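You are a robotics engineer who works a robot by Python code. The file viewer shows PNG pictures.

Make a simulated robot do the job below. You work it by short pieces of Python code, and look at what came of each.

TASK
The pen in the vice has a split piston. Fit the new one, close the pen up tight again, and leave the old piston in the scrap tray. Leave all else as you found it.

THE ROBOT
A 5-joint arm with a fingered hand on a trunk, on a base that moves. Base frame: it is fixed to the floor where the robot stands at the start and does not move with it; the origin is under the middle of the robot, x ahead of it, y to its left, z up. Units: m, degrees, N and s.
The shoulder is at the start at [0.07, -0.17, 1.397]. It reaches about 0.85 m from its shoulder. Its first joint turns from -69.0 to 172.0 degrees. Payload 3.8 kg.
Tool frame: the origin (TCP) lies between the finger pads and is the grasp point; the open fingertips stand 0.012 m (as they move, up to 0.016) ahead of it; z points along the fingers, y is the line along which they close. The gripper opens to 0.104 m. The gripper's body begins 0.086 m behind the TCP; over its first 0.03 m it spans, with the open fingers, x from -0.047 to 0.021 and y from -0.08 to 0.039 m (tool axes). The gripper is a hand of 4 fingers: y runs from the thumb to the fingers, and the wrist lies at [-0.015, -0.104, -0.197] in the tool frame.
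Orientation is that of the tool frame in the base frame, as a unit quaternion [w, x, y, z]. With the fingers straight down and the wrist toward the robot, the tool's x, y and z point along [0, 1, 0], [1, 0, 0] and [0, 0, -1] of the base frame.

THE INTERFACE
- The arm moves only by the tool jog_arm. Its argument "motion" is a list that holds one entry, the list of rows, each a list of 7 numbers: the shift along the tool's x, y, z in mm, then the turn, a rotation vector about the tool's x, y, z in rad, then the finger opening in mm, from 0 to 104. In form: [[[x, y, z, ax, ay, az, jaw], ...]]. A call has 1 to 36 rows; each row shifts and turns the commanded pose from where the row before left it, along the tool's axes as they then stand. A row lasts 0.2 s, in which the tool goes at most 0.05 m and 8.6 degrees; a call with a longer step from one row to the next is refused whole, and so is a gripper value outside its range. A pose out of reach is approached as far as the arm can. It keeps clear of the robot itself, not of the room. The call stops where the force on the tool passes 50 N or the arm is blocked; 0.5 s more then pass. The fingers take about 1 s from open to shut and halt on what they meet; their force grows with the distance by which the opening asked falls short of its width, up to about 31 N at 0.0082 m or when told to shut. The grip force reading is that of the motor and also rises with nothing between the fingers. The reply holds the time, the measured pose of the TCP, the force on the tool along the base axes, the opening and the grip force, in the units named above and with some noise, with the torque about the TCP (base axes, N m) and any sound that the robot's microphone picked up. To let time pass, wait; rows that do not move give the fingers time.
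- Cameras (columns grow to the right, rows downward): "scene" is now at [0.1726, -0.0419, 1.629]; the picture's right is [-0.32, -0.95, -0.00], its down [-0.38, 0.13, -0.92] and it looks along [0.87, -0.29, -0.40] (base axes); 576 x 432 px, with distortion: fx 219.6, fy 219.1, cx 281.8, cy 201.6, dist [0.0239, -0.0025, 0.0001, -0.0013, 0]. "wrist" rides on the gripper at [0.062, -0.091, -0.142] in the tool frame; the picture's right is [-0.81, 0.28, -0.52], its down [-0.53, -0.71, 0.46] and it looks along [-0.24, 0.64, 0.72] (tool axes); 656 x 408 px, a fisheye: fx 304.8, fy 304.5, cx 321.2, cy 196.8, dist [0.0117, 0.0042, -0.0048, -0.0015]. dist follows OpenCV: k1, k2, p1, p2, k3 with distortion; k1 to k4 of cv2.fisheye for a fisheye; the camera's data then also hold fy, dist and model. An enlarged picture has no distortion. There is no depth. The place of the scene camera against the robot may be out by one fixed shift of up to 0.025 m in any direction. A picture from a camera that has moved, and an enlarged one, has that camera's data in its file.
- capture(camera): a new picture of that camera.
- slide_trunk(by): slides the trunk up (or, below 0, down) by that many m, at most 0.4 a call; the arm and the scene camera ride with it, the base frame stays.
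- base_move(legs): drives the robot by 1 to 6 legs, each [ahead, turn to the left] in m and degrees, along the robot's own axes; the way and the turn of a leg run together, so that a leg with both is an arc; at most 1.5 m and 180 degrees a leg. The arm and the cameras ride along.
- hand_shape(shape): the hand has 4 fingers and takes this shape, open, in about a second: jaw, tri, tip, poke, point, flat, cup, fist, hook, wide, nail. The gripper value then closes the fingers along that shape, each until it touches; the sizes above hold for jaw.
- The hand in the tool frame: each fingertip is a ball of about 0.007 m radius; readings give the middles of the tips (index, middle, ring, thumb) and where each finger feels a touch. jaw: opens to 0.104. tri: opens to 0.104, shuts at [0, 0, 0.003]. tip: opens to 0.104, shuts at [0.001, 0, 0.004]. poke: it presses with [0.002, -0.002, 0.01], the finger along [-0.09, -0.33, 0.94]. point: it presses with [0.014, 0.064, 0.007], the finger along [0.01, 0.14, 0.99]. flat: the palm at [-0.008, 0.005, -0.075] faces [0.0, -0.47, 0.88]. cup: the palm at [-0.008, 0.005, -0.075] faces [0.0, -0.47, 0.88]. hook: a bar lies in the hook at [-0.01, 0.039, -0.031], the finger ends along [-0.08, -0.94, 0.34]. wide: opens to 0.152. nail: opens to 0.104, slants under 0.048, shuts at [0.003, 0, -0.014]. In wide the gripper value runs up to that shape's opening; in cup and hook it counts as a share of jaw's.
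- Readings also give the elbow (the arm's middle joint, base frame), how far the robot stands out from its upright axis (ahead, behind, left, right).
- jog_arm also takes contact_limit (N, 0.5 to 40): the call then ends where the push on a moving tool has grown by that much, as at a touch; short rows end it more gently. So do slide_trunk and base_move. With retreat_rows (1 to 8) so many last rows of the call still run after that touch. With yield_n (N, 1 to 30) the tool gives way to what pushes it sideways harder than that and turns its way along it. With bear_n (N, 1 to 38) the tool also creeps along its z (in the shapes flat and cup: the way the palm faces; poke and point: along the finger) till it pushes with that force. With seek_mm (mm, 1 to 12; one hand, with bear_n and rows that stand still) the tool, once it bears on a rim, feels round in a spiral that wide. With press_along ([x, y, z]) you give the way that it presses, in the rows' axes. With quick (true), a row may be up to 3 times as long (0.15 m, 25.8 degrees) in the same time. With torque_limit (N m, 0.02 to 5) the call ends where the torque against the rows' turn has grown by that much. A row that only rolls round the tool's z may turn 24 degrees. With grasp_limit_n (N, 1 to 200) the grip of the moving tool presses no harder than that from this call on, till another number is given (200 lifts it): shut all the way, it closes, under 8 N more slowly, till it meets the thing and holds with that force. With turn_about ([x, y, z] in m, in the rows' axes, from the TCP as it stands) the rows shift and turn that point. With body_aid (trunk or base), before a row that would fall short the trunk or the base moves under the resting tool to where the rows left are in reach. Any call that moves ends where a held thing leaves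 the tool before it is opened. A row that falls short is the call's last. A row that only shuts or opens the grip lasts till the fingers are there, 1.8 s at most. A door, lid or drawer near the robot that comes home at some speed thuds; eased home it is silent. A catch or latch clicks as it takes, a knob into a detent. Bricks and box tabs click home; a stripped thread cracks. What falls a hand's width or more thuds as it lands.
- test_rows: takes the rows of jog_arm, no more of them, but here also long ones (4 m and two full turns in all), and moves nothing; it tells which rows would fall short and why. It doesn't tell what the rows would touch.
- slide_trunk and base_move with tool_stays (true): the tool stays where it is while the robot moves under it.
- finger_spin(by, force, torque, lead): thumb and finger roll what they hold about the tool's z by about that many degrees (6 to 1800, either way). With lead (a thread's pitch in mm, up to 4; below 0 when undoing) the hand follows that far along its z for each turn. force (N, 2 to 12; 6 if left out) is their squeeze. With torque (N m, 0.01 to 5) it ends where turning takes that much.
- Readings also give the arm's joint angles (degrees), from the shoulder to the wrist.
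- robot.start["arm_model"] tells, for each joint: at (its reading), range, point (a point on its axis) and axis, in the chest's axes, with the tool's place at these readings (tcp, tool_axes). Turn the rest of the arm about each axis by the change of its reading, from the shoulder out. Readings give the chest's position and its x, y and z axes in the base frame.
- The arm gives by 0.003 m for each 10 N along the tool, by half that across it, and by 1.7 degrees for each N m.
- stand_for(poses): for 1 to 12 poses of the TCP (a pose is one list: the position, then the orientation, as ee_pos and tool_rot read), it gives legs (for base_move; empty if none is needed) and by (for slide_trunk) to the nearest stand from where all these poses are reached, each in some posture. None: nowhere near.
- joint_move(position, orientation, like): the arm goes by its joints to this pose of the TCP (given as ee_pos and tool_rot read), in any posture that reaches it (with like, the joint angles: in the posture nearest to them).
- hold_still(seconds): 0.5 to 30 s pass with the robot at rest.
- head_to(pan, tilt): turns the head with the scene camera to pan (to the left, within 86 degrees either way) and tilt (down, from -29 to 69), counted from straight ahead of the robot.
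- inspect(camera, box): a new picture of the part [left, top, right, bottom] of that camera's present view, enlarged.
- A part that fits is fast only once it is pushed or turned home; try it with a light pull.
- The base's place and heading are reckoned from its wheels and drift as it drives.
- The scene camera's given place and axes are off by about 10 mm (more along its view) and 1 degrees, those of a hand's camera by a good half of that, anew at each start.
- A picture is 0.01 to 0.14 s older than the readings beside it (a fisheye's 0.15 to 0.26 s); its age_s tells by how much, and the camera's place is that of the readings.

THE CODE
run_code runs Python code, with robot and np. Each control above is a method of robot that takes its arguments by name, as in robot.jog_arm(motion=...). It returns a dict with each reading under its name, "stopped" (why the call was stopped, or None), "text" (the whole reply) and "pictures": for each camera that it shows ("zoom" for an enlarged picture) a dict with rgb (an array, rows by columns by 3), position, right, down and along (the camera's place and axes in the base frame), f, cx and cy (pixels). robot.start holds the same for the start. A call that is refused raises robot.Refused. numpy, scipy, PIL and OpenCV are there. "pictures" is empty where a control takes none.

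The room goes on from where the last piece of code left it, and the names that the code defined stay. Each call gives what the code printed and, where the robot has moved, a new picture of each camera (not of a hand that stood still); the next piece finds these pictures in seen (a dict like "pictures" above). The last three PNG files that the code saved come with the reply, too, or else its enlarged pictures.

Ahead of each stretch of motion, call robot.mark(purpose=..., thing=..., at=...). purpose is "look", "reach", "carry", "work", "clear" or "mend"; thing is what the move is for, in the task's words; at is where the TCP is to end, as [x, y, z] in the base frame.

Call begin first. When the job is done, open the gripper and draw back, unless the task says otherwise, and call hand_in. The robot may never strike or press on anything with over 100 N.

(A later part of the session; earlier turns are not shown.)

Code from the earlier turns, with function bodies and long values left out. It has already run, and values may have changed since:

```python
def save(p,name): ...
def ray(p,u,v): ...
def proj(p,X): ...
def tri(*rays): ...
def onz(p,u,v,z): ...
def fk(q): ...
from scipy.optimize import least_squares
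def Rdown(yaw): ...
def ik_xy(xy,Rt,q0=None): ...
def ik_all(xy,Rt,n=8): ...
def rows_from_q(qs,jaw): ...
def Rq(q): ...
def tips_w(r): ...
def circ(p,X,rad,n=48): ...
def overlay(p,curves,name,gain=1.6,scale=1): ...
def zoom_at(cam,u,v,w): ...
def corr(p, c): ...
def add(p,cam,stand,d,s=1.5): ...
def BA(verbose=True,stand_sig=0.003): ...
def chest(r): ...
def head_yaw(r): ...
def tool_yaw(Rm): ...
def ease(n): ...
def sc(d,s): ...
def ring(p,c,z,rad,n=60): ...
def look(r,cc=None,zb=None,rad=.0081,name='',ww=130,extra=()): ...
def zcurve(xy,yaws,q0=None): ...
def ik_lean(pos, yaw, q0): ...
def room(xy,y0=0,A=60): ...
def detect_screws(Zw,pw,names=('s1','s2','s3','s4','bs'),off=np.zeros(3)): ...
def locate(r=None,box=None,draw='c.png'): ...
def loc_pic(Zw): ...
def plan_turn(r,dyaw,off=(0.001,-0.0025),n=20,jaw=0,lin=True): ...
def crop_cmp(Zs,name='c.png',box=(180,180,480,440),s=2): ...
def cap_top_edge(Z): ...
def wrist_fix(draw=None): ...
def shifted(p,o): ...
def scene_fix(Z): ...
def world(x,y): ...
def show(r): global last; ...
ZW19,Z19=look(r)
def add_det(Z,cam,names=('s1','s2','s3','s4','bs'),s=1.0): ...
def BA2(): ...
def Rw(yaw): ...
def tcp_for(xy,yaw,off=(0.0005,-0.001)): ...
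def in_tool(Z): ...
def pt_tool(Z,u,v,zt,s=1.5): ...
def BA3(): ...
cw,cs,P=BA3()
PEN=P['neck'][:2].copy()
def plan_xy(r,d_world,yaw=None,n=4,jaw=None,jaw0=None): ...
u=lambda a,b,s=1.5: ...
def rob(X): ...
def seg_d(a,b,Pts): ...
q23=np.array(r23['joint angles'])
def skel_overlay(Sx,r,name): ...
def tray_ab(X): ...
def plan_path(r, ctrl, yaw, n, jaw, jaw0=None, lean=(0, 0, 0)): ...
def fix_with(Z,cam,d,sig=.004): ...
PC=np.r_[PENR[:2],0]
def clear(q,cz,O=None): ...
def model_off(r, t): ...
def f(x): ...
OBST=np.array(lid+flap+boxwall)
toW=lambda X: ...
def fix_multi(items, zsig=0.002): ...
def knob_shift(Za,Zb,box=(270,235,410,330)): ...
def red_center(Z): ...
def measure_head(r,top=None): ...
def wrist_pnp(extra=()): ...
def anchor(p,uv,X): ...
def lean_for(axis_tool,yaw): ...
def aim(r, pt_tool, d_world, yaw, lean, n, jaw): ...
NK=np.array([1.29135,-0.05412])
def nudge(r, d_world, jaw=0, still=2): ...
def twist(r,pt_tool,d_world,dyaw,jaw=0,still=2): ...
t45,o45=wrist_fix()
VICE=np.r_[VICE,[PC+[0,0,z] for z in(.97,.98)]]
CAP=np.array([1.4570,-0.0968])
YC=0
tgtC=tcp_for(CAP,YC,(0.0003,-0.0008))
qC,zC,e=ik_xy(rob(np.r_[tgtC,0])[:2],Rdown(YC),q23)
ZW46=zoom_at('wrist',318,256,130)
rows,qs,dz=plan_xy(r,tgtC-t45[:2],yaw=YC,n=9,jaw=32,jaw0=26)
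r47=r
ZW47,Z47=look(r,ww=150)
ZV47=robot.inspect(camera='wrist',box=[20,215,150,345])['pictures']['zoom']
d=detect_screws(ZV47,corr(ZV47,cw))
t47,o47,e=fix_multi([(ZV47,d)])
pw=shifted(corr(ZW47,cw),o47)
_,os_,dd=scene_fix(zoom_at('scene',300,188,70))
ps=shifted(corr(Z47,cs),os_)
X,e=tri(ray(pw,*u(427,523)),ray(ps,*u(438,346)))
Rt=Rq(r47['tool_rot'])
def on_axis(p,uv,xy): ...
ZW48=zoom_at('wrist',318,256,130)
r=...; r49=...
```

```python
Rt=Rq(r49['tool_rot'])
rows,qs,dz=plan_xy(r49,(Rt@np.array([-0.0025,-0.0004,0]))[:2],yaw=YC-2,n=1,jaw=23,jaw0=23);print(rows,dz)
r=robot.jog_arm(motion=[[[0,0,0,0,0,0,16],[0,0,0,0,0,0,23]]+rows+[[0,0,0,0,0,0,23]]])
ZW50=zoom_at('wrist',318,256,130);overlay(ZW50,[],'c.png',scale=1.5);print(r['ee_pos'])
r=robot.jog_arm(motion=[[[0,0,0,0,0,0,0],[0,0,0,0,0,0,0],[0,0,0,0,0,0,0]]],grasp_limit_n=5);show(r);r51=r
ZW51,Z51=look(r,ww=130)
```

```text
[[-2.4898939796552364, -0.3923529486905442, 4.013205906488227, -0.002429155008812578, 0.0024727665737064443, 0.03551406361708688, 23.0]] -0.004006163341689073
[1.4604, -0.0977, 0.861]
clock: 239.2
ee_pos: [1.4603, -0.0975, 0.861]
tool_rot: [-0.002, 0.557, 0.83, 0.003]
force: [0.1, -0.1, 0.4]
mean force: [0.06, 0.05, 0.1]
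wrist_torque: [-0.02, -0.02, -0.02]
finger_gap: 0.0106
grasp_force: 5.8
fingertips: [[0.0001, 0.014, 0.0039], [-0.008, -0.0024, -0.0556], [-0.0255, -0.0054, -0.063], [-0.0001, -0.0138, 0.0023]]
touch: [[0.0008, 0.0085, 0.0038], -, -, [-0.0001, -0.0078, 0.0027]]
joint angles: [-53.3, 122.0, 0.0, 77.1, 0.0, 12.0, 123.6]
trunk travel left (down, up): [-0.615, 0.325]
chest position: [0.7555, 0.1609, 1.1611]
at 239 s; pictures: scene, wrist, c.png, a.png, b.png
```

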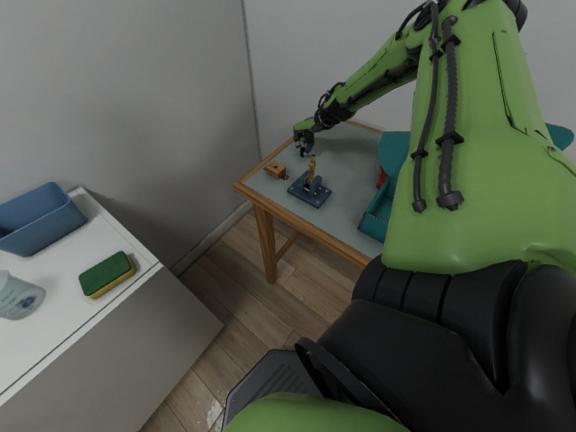

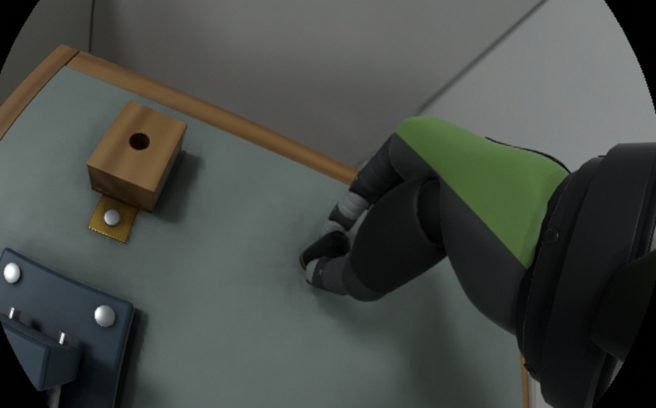

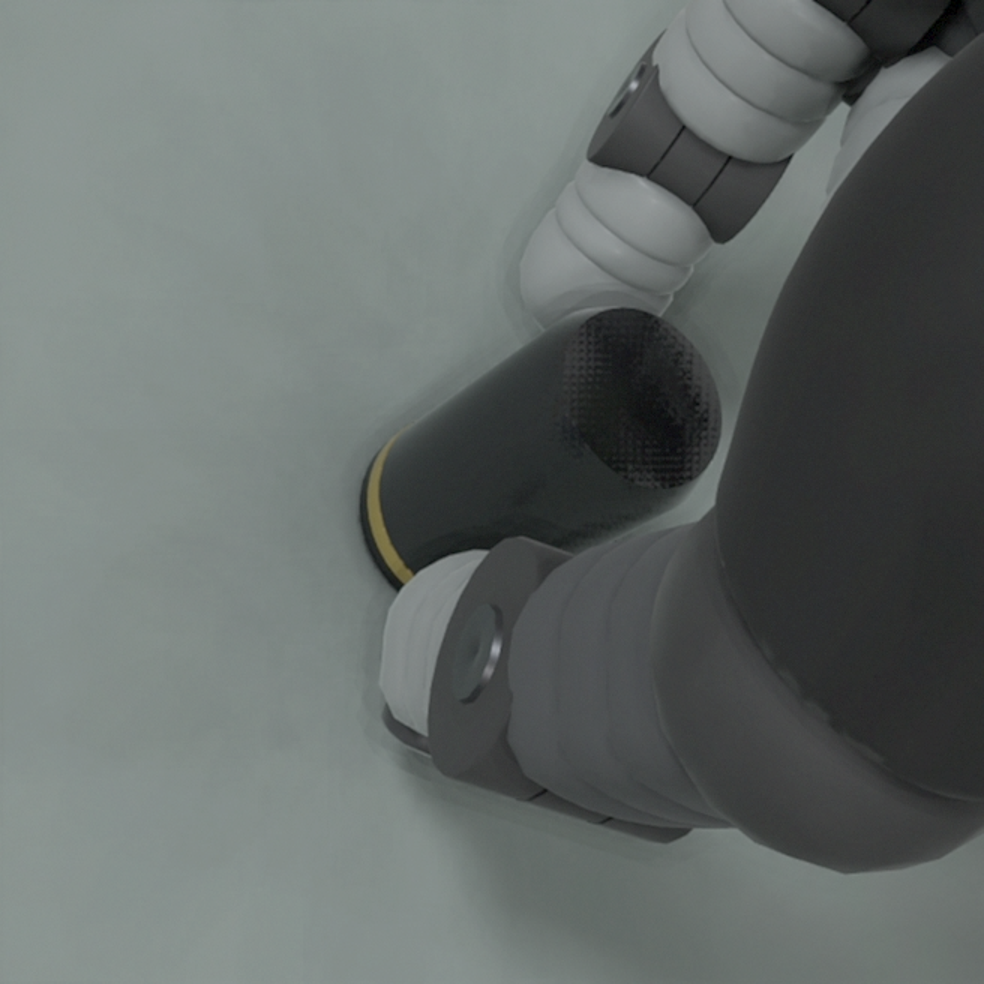

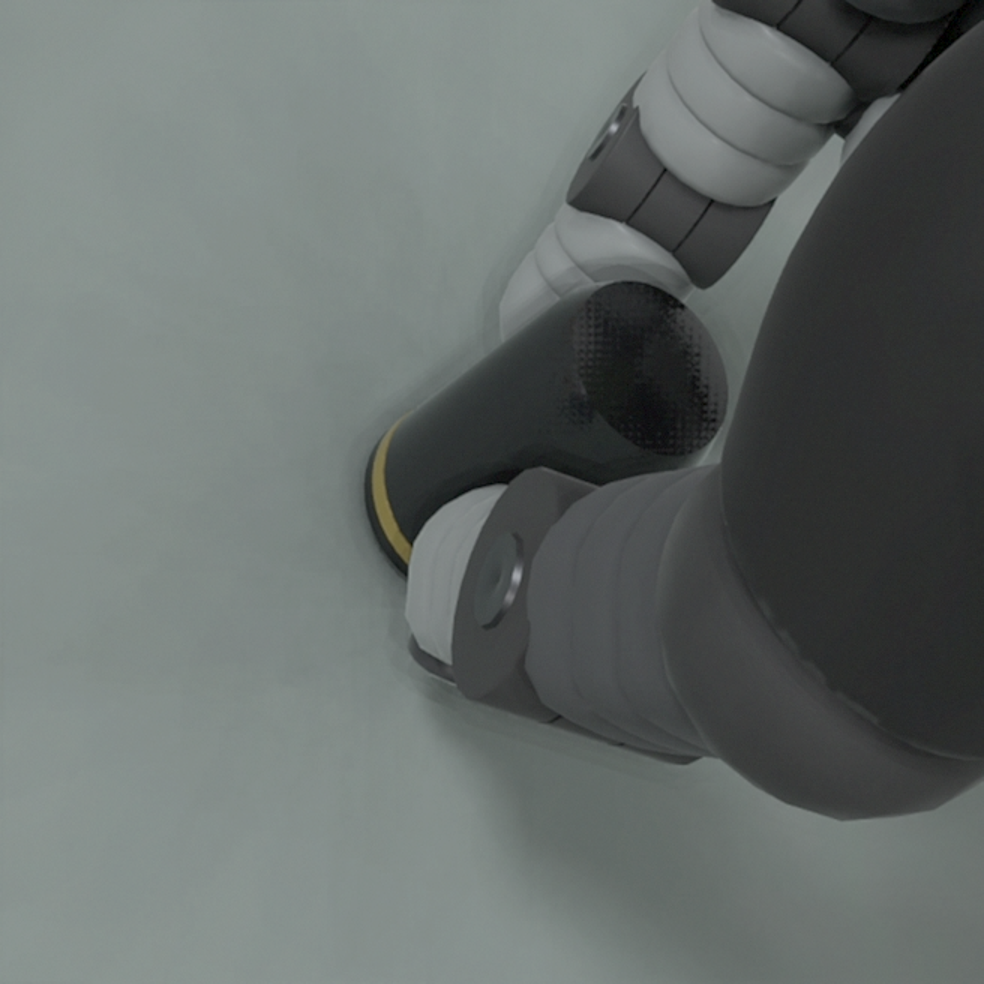

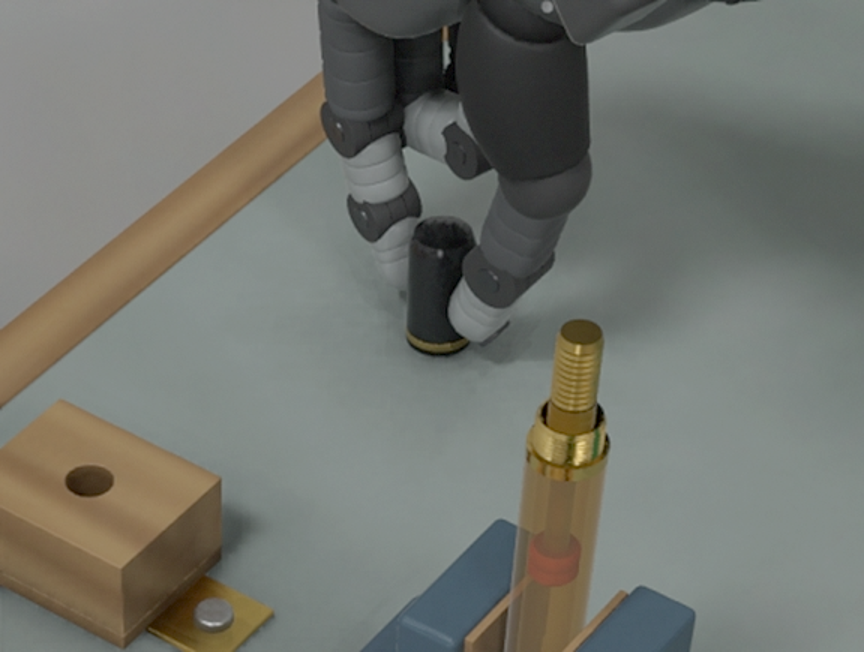

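```python
YP=15
robot.mark(purpose='carry',thing='end cap of the pen',at=[NK[0],NK[1],0.975])
r=robot.slide_trunk(by=0.257);print(r['ee_pos'],r['stopped'],r['grasp_force'],r.get('touch'))
if r['stopped'] is None:
    tgt=tcp_for(NK,YP,(-0.0005,0.0))
    here=np.array(r51['ee_pos'][:2])+np.array([-0.0012,0.0])
    rows,qs,dz=plan_xy(r,tgt-here,yaw=YP,n=10,jaw=0,jaw0=0);print(dz,r['ee_pos'][2]+dz);assert r['ee_pos'][2]+dz>1.008
    r=robot.jog_arm(motion=[rows+[[0,0,0,0,0,0,0]]*2]);show(r);r52=r
    t52,o52=wrist_fix();print(t52,tgt)
    ZW52,Z52=look(r,ww=130)
```

```text
[1.46, -0.0981, 1.1175] None 4.7 [[0.0017, 0.0086, 0.004], None, None, [0.0006, -0.0089, 0.0025]]
-0.1085986725079976 1.0089013274920022
clock: 245.3
ee_pos: [1.2913, -0.055, 1.0102]
tool_rot: [0.0, 0.432, 0.902, -0.002]
force: [-0.3, 0.1, 0.1]
mean force: [-0.25, 0.1, -0.14]
wrist_torque: [-0.01, -0.02, -0.02]
finger_gap: 0.0096
grasp_force: 5.2
fingertips: [[0.0001, 0.014, 0.0039], [-0.0084, -0.0034, -0.0573], [-0.0258, -0.005, -0.0645], [0.0008, -0.0141, 0.0044]]
touch: [[0.0011, 0.0091, 0.003], -, -, [-0.0005, -0.0087, 0.0039]]
joint angles: [-52.4, 101.1, 0.0, 105.8, 0.0, -7.0, 89.3]
trunk travel left (down, up): [-0.872, 0.068]
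chest position: [0.7562, 0.1601, 1.4196]
[ 1.2886 -0.0545  1.0095] [ 1.291  -0.0537]
at 245 s; pictures: scene, wrist, a.png, b.png
```

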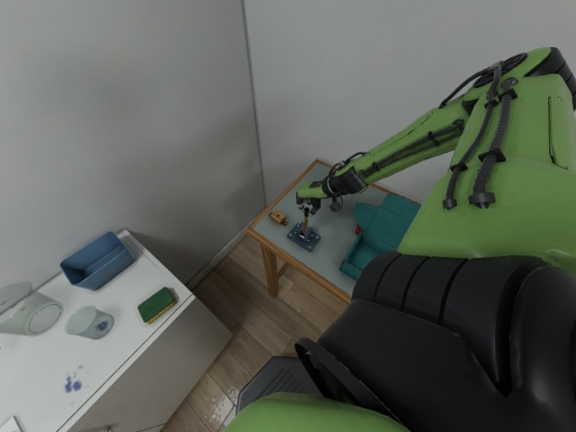

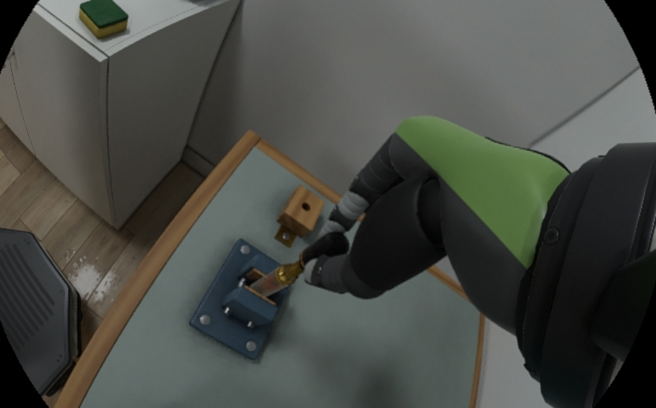

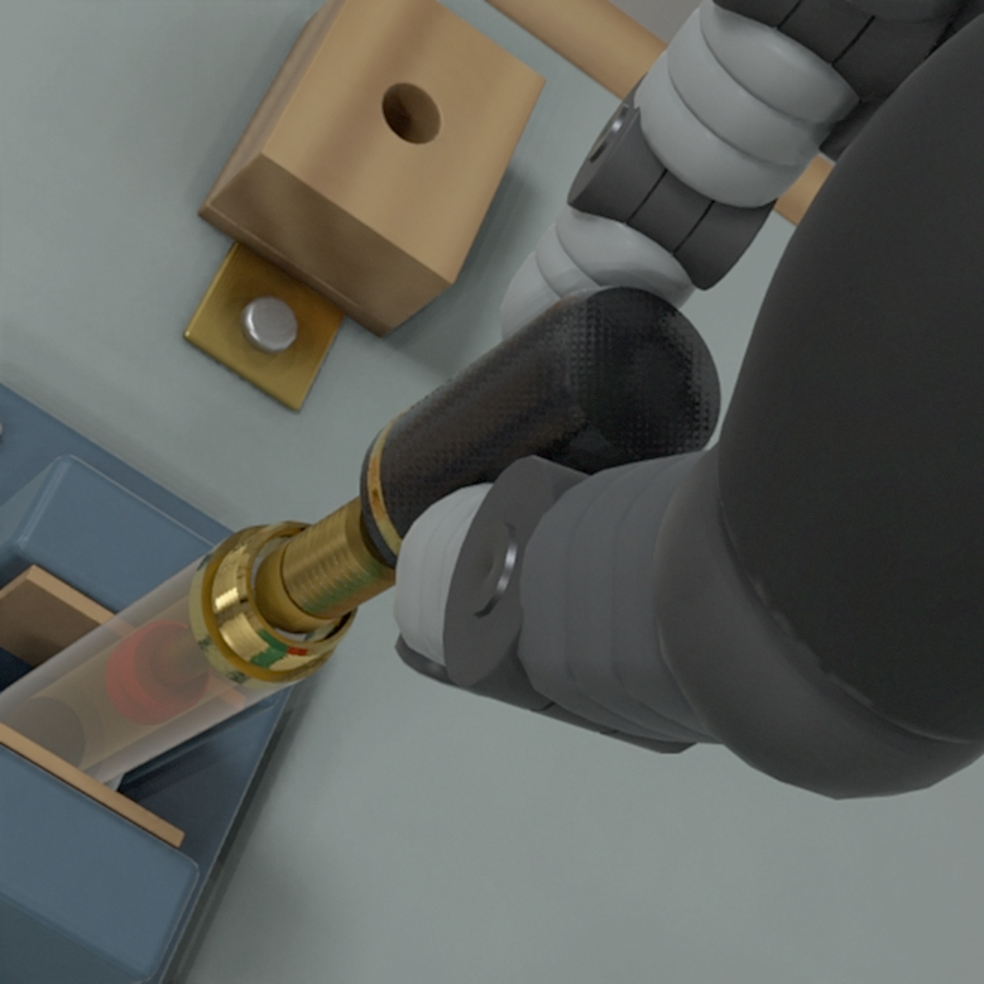

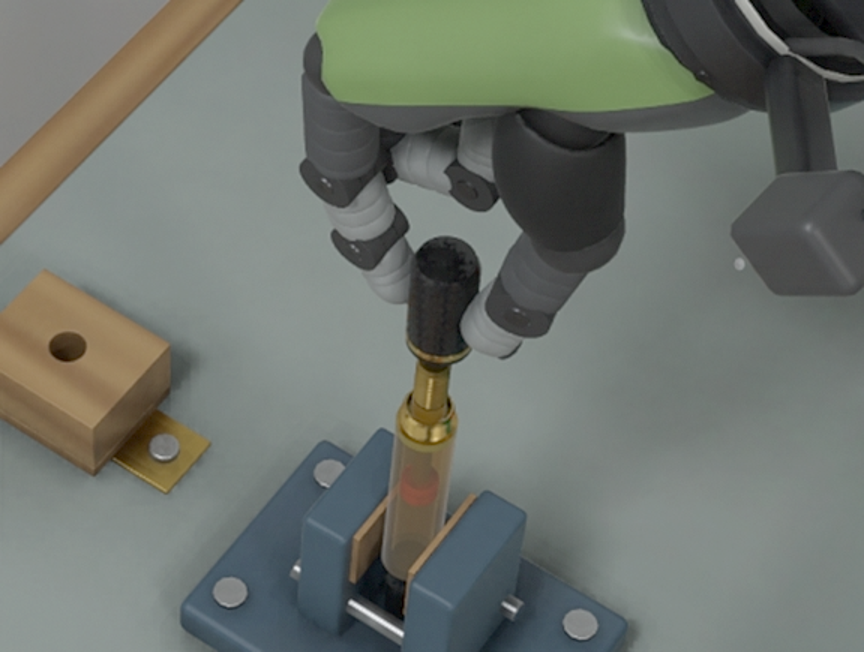

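```python
Sx=robot.capture(camera='scene')['pictures']['scene']
ZS52=zoom_at('scene',*proj(corr(Sx,cs),np.r_[PEN,0.935])[0],48);ps52,os_,dd=scene_fix(ZS52)
def cyl_curves(p,B,T):
    a=(T-B)/np.linalg.norm(T-B);e1=np.cross(a,[0,1,0]);e1/=np.linalg.norm(e1);e2=np.cross(a,e1);t=np.linspace(0,2*np.pi,90)
    rg=lambda C,r_:proj(p,C+r_*(np.outer(np.cos(t),e1)+np.outer(np.sin(t),e2)))
    return [rg(B,.0081),rg(T,.0073)]
def fit_cap(Z,rim_pts,top_uv,zb):
    p=in_tool(Z);T=onz(p,*u(*top_uv),zb-.0328)
    def f(x):
        c_=cyl_curves(p,np.r_[x,zb],T)[0]
        from scipy.spatial import cKDTree
        cc=np.concatenate([np.linspace(c_[i],c_[i+1],10) for i in range(len(c_)-1)])
        return cKDTree(cc).query([u(*q) for q in rim_pts])[0]
    s=least_squares(f,T[:2]+[.0005,0],x_scale=.001,diff_step=.05);return np.r_[s.x,zb],T,s.fun
B0,T0,e=fit_cap(ZW50,[(360,508),(366,470),(368,548),(382,573),(397,588)],(641,398),0.0185);print('upright',B0,T0,e)
B1,T1,e=fit_cap(ZW52,[(361,480),(366,452),(366,520),(378,548),(394,567)],(643,376),0.0185);print('now',B1,T1,e)
print('lean in hand',np.degrees(((T1-B1)-(T0-B0))[:2]/.0328))
Rt=Rq(r52['tool_rot']);Bw=t52+Rt@B1;Tw=t52+Rt@T1;print(Bw,Tw,(Bw[:2]-NK)*1000,(Tw[:2]-NK)*1000)
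overlay(ZS52,cyl_curves(ps52,Bw,Tw)+[ring(ps52,NK,.960,.0062)],'b.png',scale=2)
pw=shifted(corr(ZW52,cw),o52);overlay(ZW52,cyl_curves(in_tool(ZW52),B1,T1)+[ring(pw,NK,.960,.0062)],'a.png',scale=1.5)
```

```text
upright [-0.0008 -0.0007  0.0185] [-0.0008 -0.0012 -0.0143] [0.6483 0.4212 0.1686 0.4145 0.2659]
now [-0.0002  0.0008  0.0185] [-0.0004  0.0007 -0.0143] [0.6556 0.8923 0.7411 0.2745 0.4401]
lean in hand [-0.3279  0.7207]
[ 1.2893 -0.0542  0.9909] [ 1.2895 -0.0543  1.0237] [-2.0453 -0.1205] [-1.8941 -0.1579]
at 245 s; pictures: b.png, a.png
```

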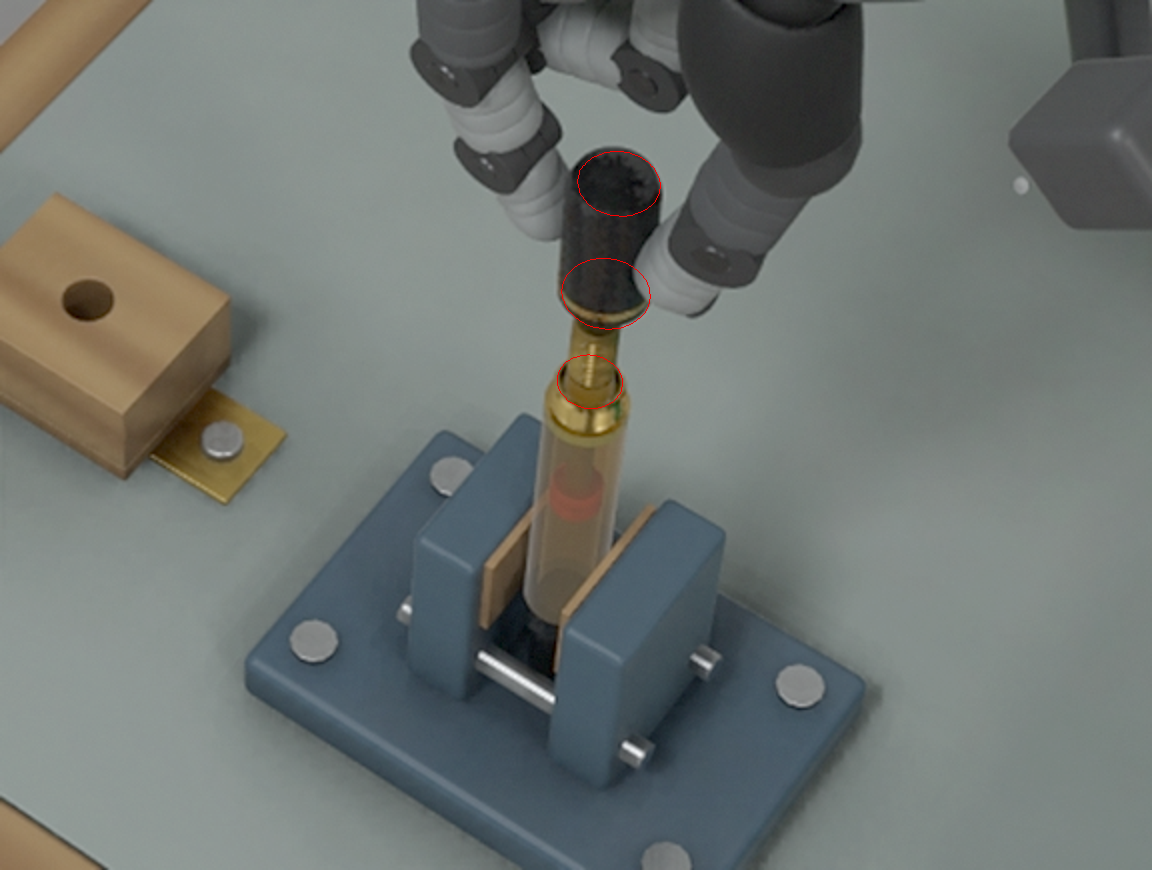

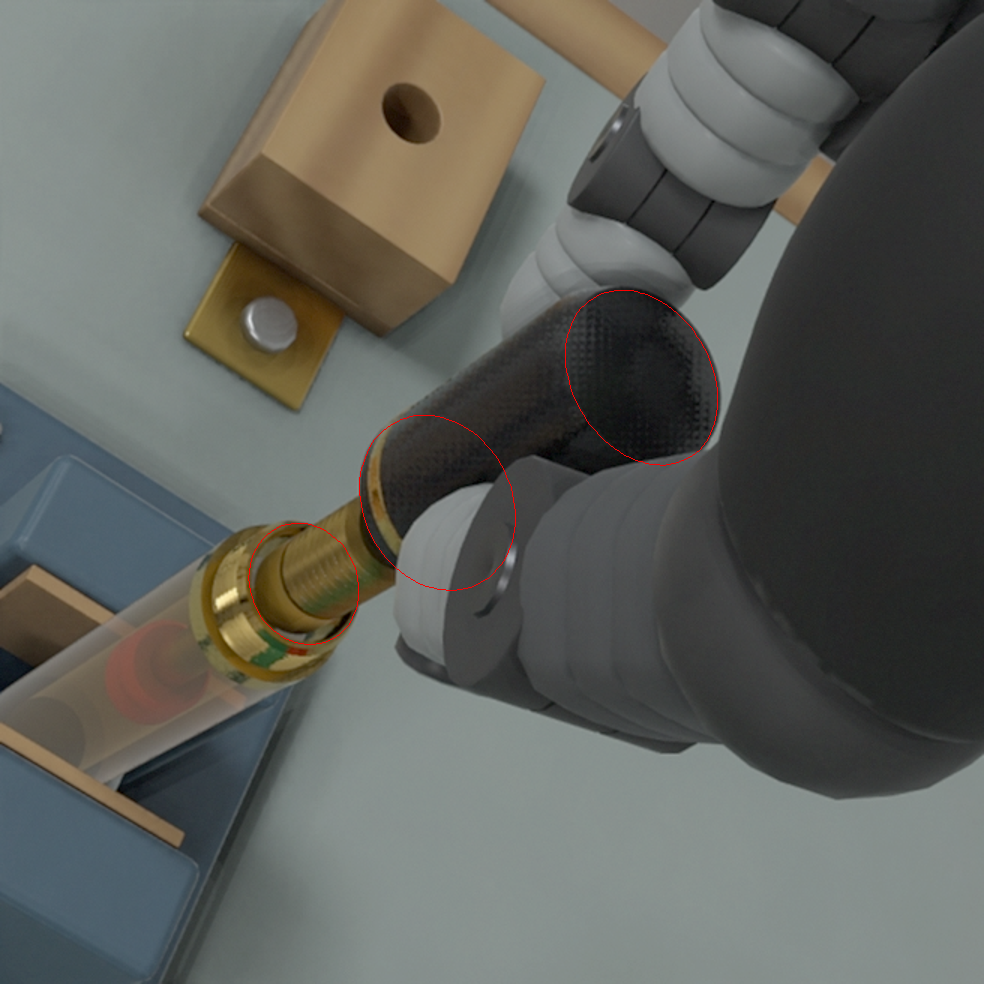

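```python
rows,dz=twist(r52,B1,np.array([0.0016,-0.0001]),2.0,still=0);print(rows[0],dz)
r=robot.jog_arm(motion=[rows])
r=robot.slide_trunk(by=-(0.9909+dz-0.9635),contact_limit=1.5);show(r);r53=r
r=robot.hold_still(seconds=0.5);r53=r
def measure_cap(r):
    t,o=wrist_fix();Rt=Rq(r['tool_rot']);Bw=t+Rt@B1;Tw=t+Rt@T1;print('tcp',t,'mouth',Bw,(Bw[:2]-NK)*1000)
    Sx=robot.capture(camera='scene')['pictures']['scene']
    Zs=zoom_at('scene',*proj(corr(Sx,cs),np.r_[PEN,0.935])[0],48);ps,os_,dd=scene_fix(Zs)
    overlay(Zs,cyl_curves(ps,Bw,Tw)+[ring(ps,NK,.9535,.0079)],'b.png',scale=2)
    Zw=zoom_at('wrist',318,256,130);pw=shifted(corr(Zw,cw),o);overlay(Zw,cyl_curves(in_tool(Zw),B1,T1)+[ring(pw,NK,.9535,.0079)],'a.png',scale=1.5)
    return t,Bw,Zw,Zs
t53,B53,Zw53,Zs53=measure_cap(r53)
Zx=zoom_at('wrist',300,268,50);overlay(Zx,[],'c.png',scale=1.5)
```

```text
[-1.108047272779861, 1.1702796707491756, -1.3237457261031134, -8.426431867955725e-05, -0.0001310730328209654, -0.03490623724357252, 0.0] 0.0013220129579396
clock: 248.4
ee_pos: [1.2921, -0.0544, 0.9827]
tool_rot: [0.0, 0.417, 0.909, -0.002]
force: [0.0, 1.0, 1.2]
wrist_torque: [-0.03, -0.02, 0.01]
finger_gap: 0.0108
grasp_force: 4.9
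fingertips: [[0.0001, 0.014, 0.0039], [-0.0084, -0.0034, -0.0573], [-0.0258, -0.005, -0.0645], [0.0, -0.0138, 0.0021]]
touch: [[0.0008, 0.0095, 0.0042], -, -, [-0.0002, -0.0085, 0.0029]]
joint angles: [-52.3, 101.7, 0.0, 104.8, 0.0, -4.8, 88.3]
trunk travel left (down, up): [-0.843, 0.097]
chest position: [0.7555, 0.1605, 1.3912]
tcp [ 1.2912 -0.0546  0.983 ] mouth [ 1.2919 -0.0543  0.9644] [ 0.565  -0.1774]
at 249 s; pictures: scene, wrist, b.png, a.png, c.png
```

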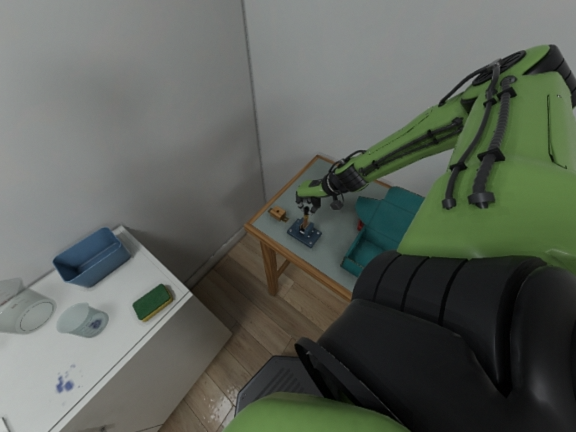

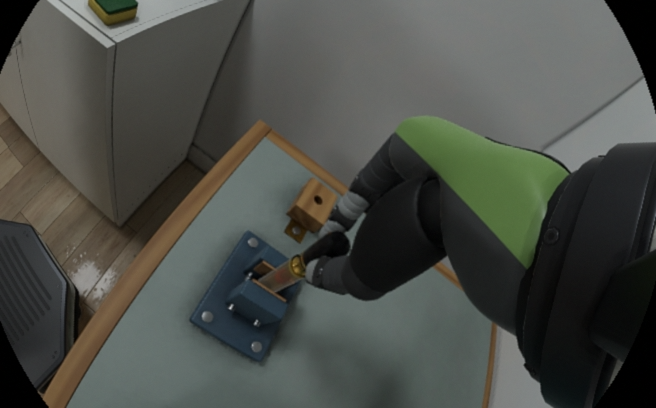

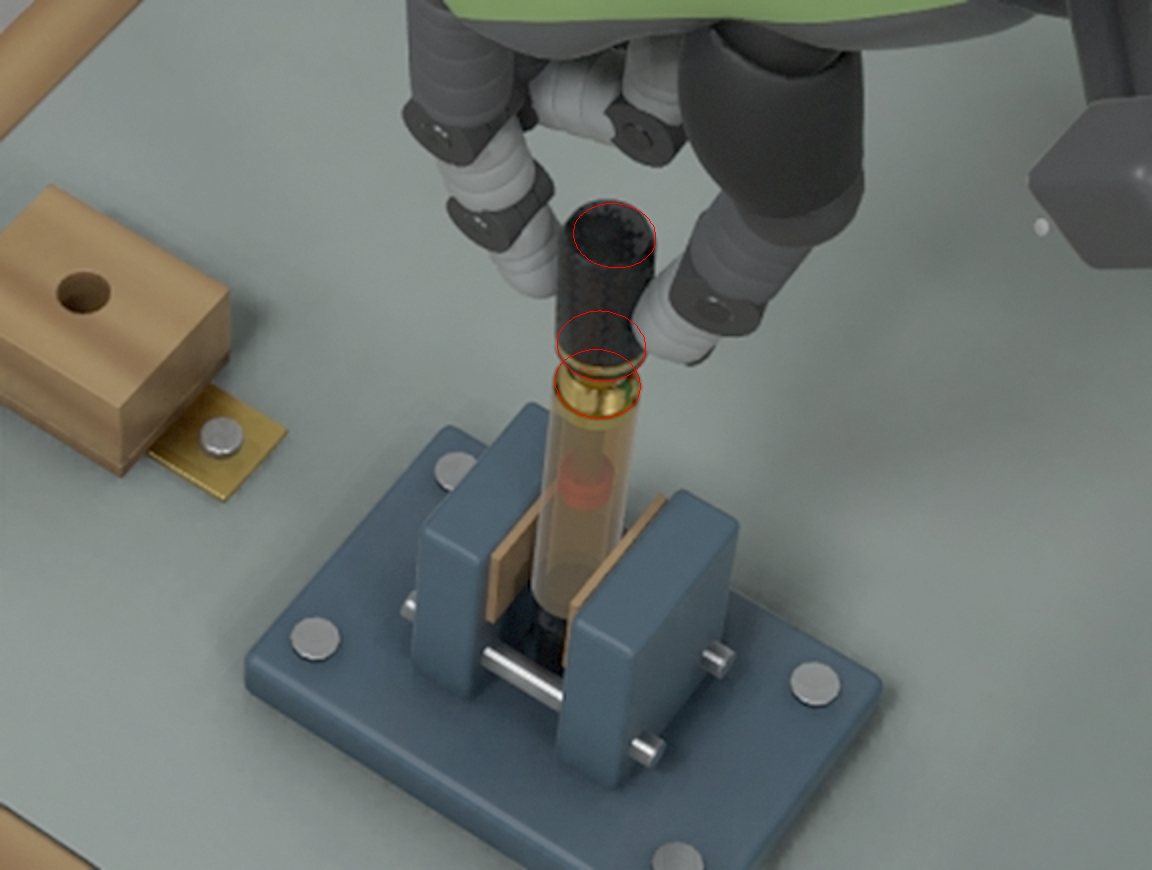

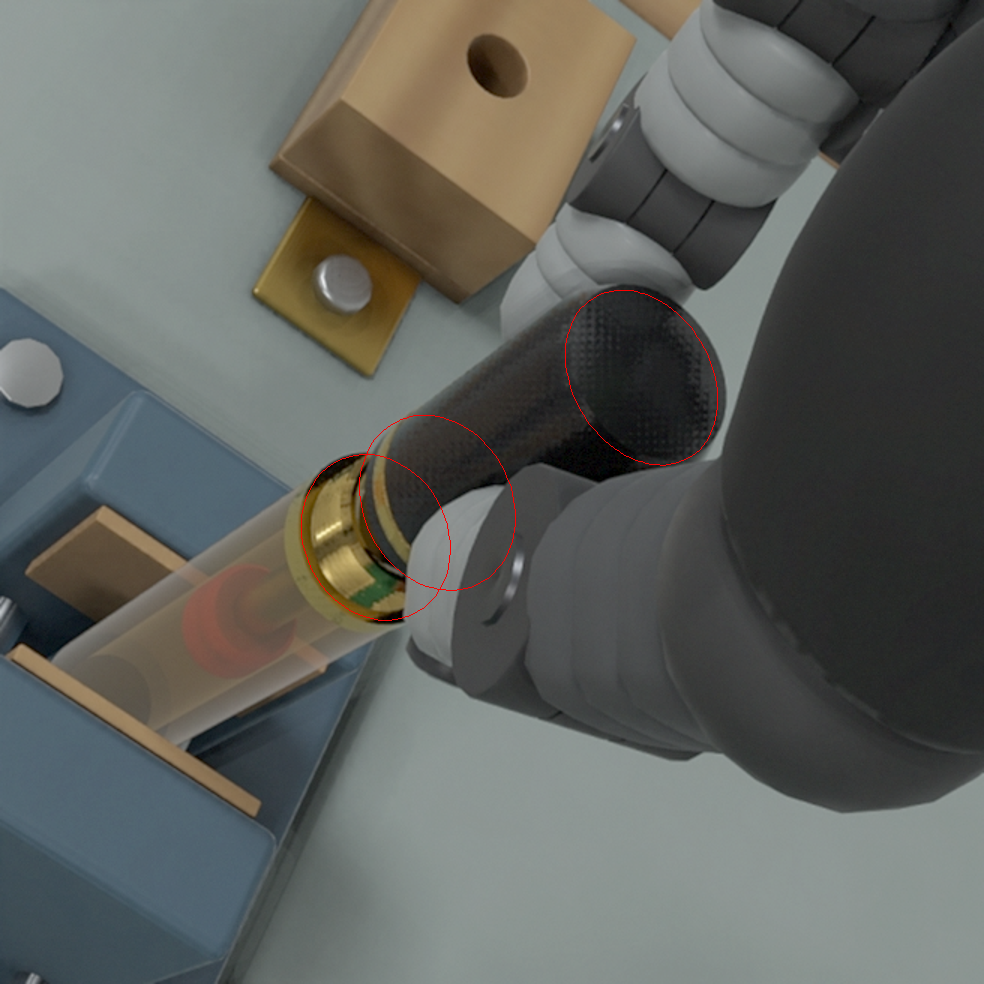

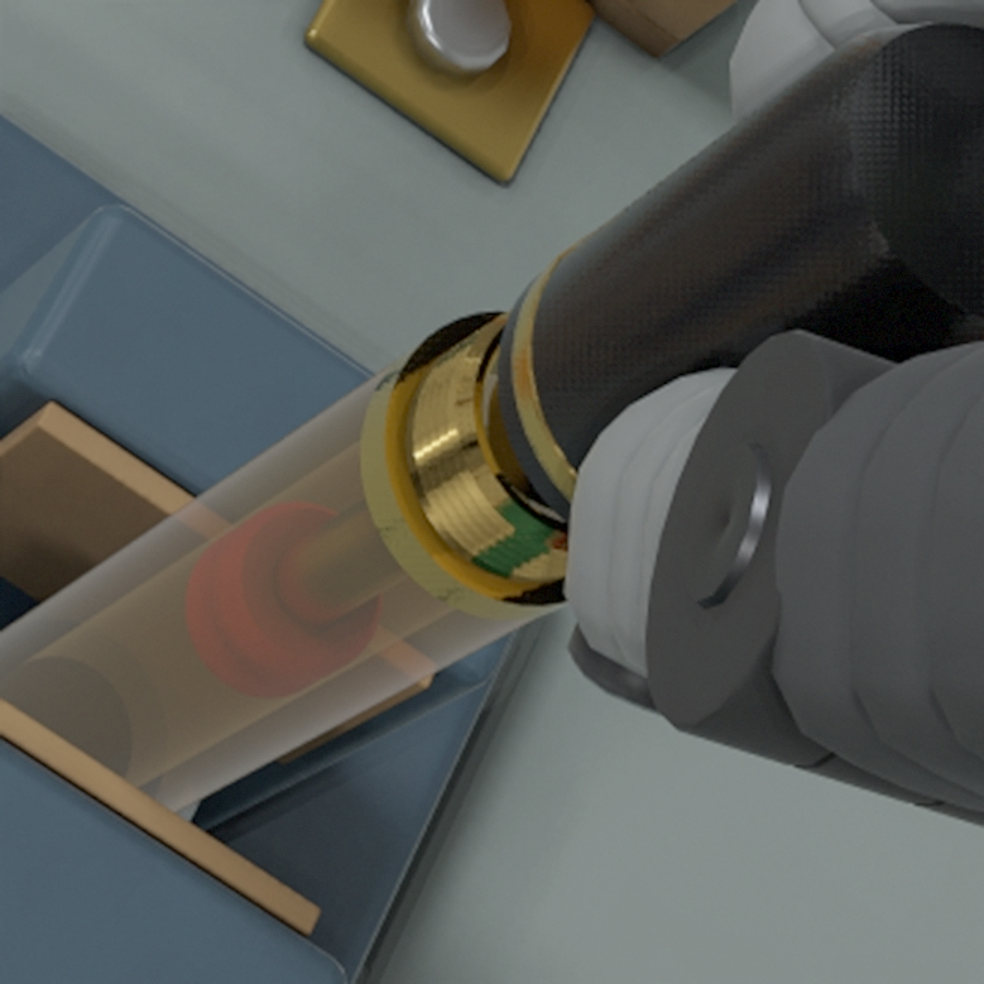

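```python
r=robot.slide_trunk(by=-0.0095,contact_limit=1.5);show(r)
r=robot.hold_still(seconds=0.5);r54=r;print(r['mean force'])
t54,B54,Zw54,Zs54=measure_cap(r54)
Zx=zoom_at('wrist',305,262,60);overlay(Zx,[],'c.png',scale=1.5)
```

```text
clock: 250.2
ee_pos: [1.29, -0.0539, 0.9769]
tool_rot: [0.0, 0.417, 0.909, -0.002]
force: [-1.8, -0.1, 0.4]
wrist_torque: [-0.01, 0.02, -0.01]
finger_gap: 0.0109
grasp_force: 5.4
fingertips: [[0.0001, 0.0131, 0.0041], [-0.0084, -0.0034, -0.0573], [-0.0258, -0.005, -0.0645], [0.0, -0.0138, 0.0021]]
touch: [[0.0006, 0.0086, 0.0034], -, -, [0.0001, -0.0083, 0.0036]]
joint angles: [-52.3, 101.4, 0.0, 105.0, 0.0, -4.9, 88.0]
trunk travel left (down, up): [-0.838, 0.102]
chest position: [0.7555, 0.1599, 1.384]
stopped: the force on the tool changed by as much as was asked; the commanded pose is now the measured one
[-0.51, 0.86, -0.51]
tcp [ 1.2898 -0.0545  0.9771] mouth [ 1.2905 -0.0542  0.9586] [-0.8226 -0.1254]
at 251 s; pictures: scene, wrist, b.png, a.png, c.png
```

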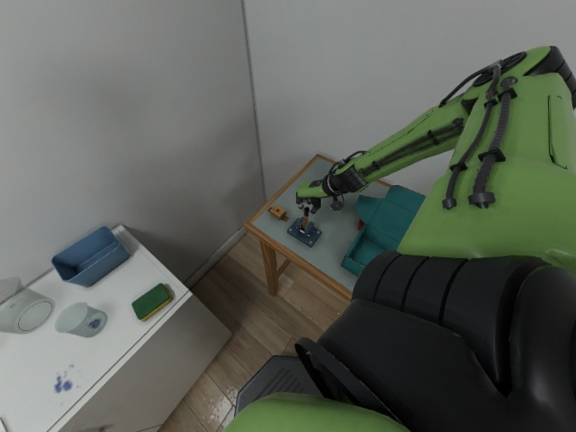

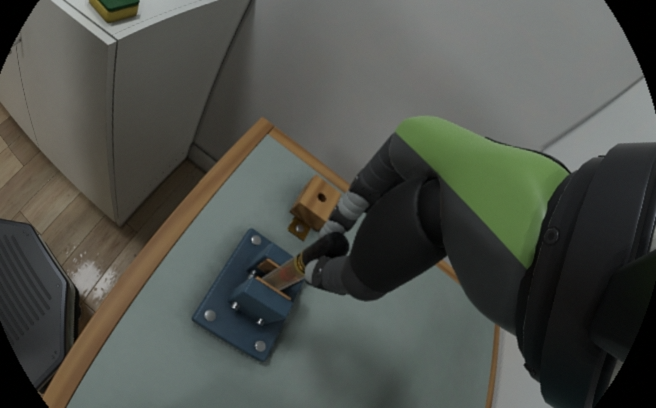

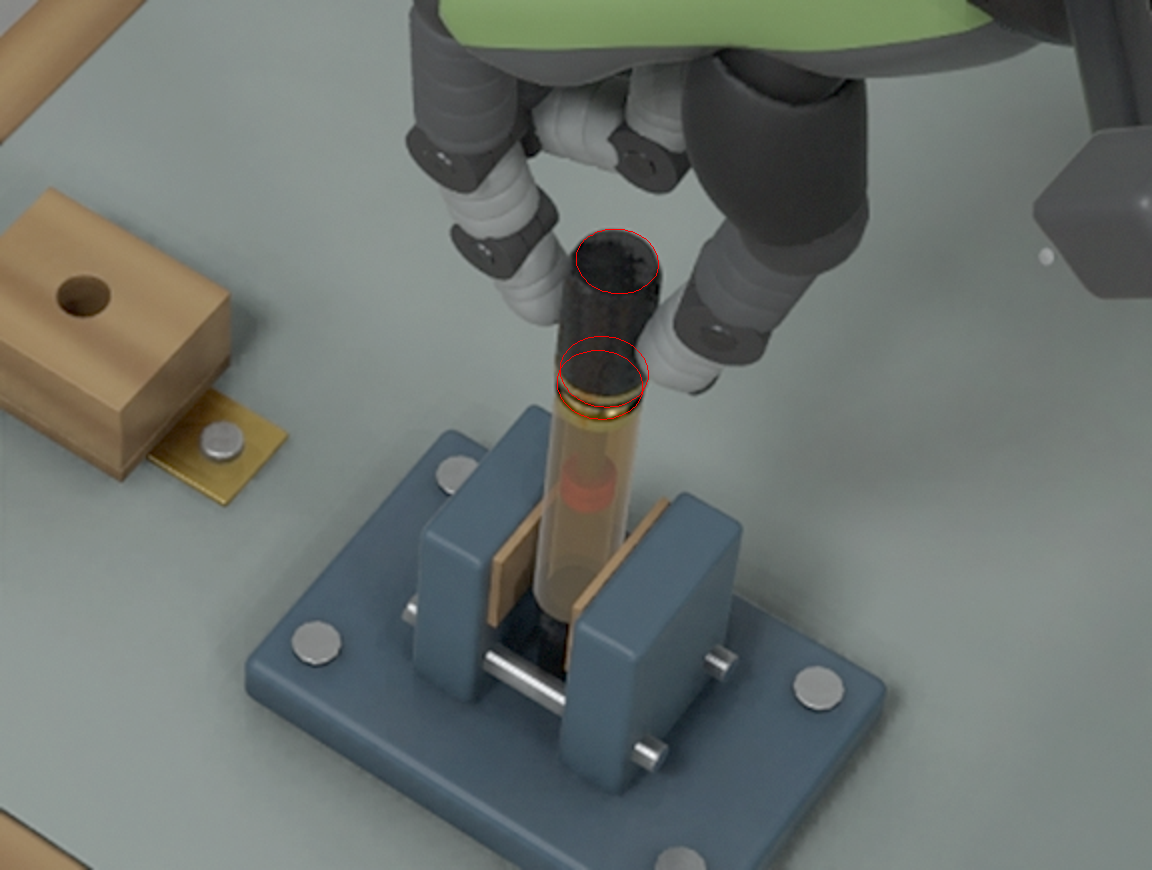

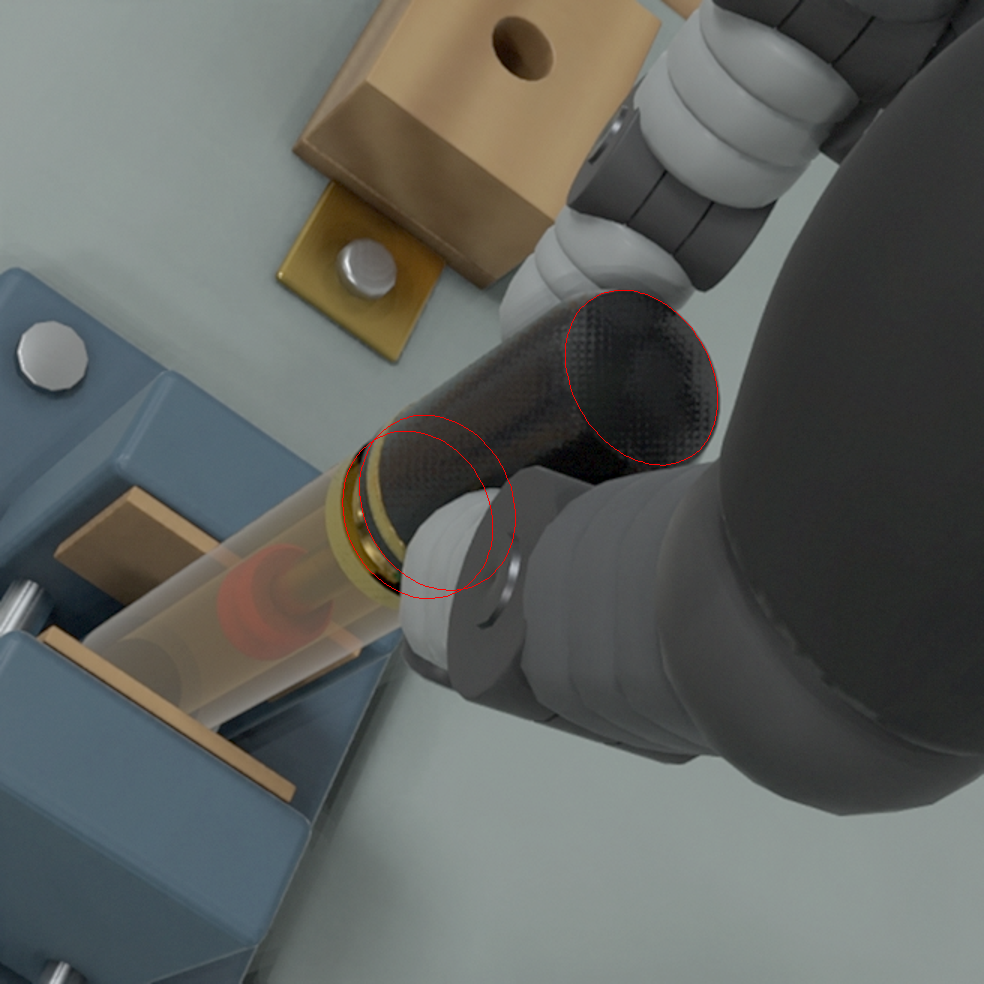

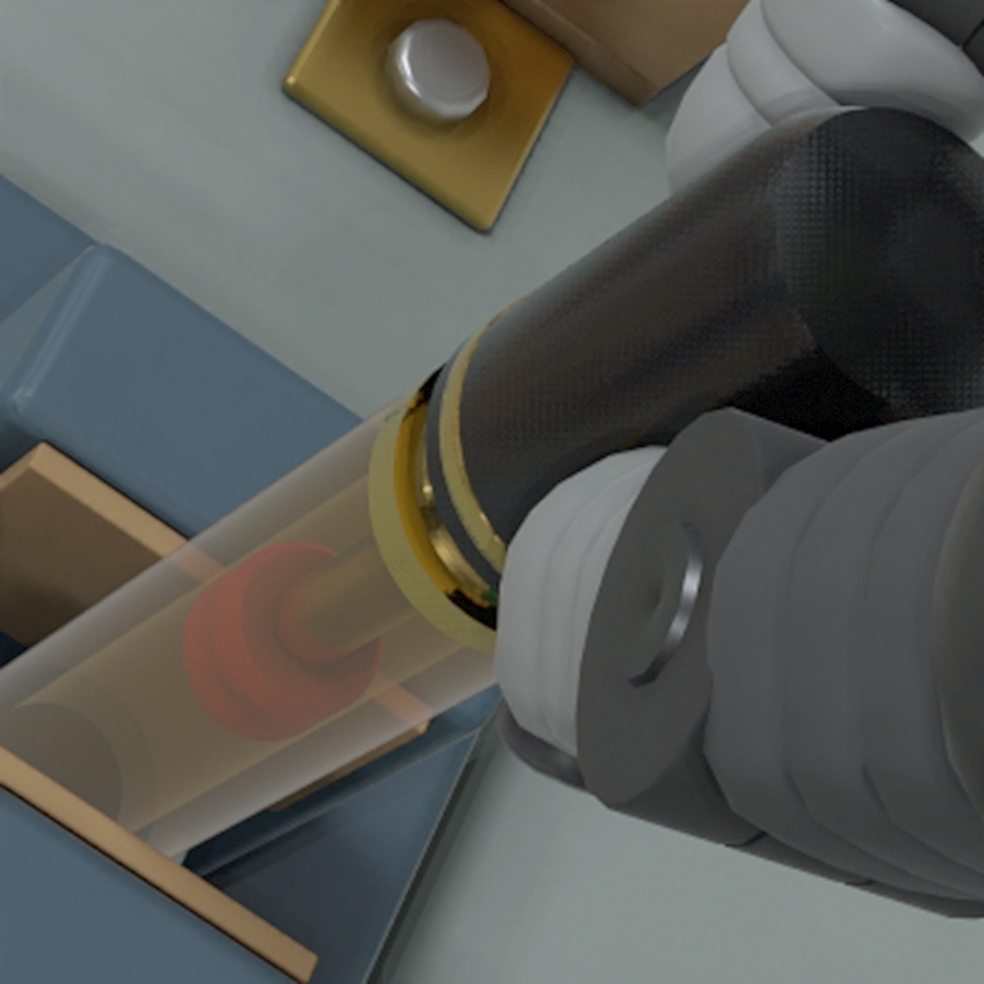

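```python
robot.mark(purpose='work',thing='end cap of the pen',at=[NK[0],NK[1],0.977])
r=robot.finger_spin(by=360,force=5);show(r);r55=r
ZW55,Z55=look(r);print(cap_top_edge(Zw54),cap_top_edge(ZW55))
crop_cmp([Zw54,ZW55],box=(190,170,500,430))
```

```text
clock: 269.2
ee_pos: [1.2901, -0.0541, 0.9771]
tool_rot: [0.0, 0.417, 0.909, -0.002]
force: [-0.2, -0.1, 0.3]
wrist_torque: [0.03, 0.01, -0.03]
finger_gap: 0.0159
grasp_force: 0.1
fingertips: [[0.008, 0.016, 0.0035], [-0.0081, -0.0036, -0.0487], [-0.0267, -0.005, -0.057], [-0.0072, -0.016, 0.0041]]
joint angles: [-52.3, 101.5, 0.0, 104.9, 0.0, -4.9, 88.1]
trunk travel left (down, up): [-0.838, 0.102]
chest position: [0.7552, 0.1597, 1.384]
fingers rolled: 366.0
strokes: 9
73.70000000000077 64.70000000000064
at 269 s; pictures: scene, wrist, a.png, b.png, c.png
```

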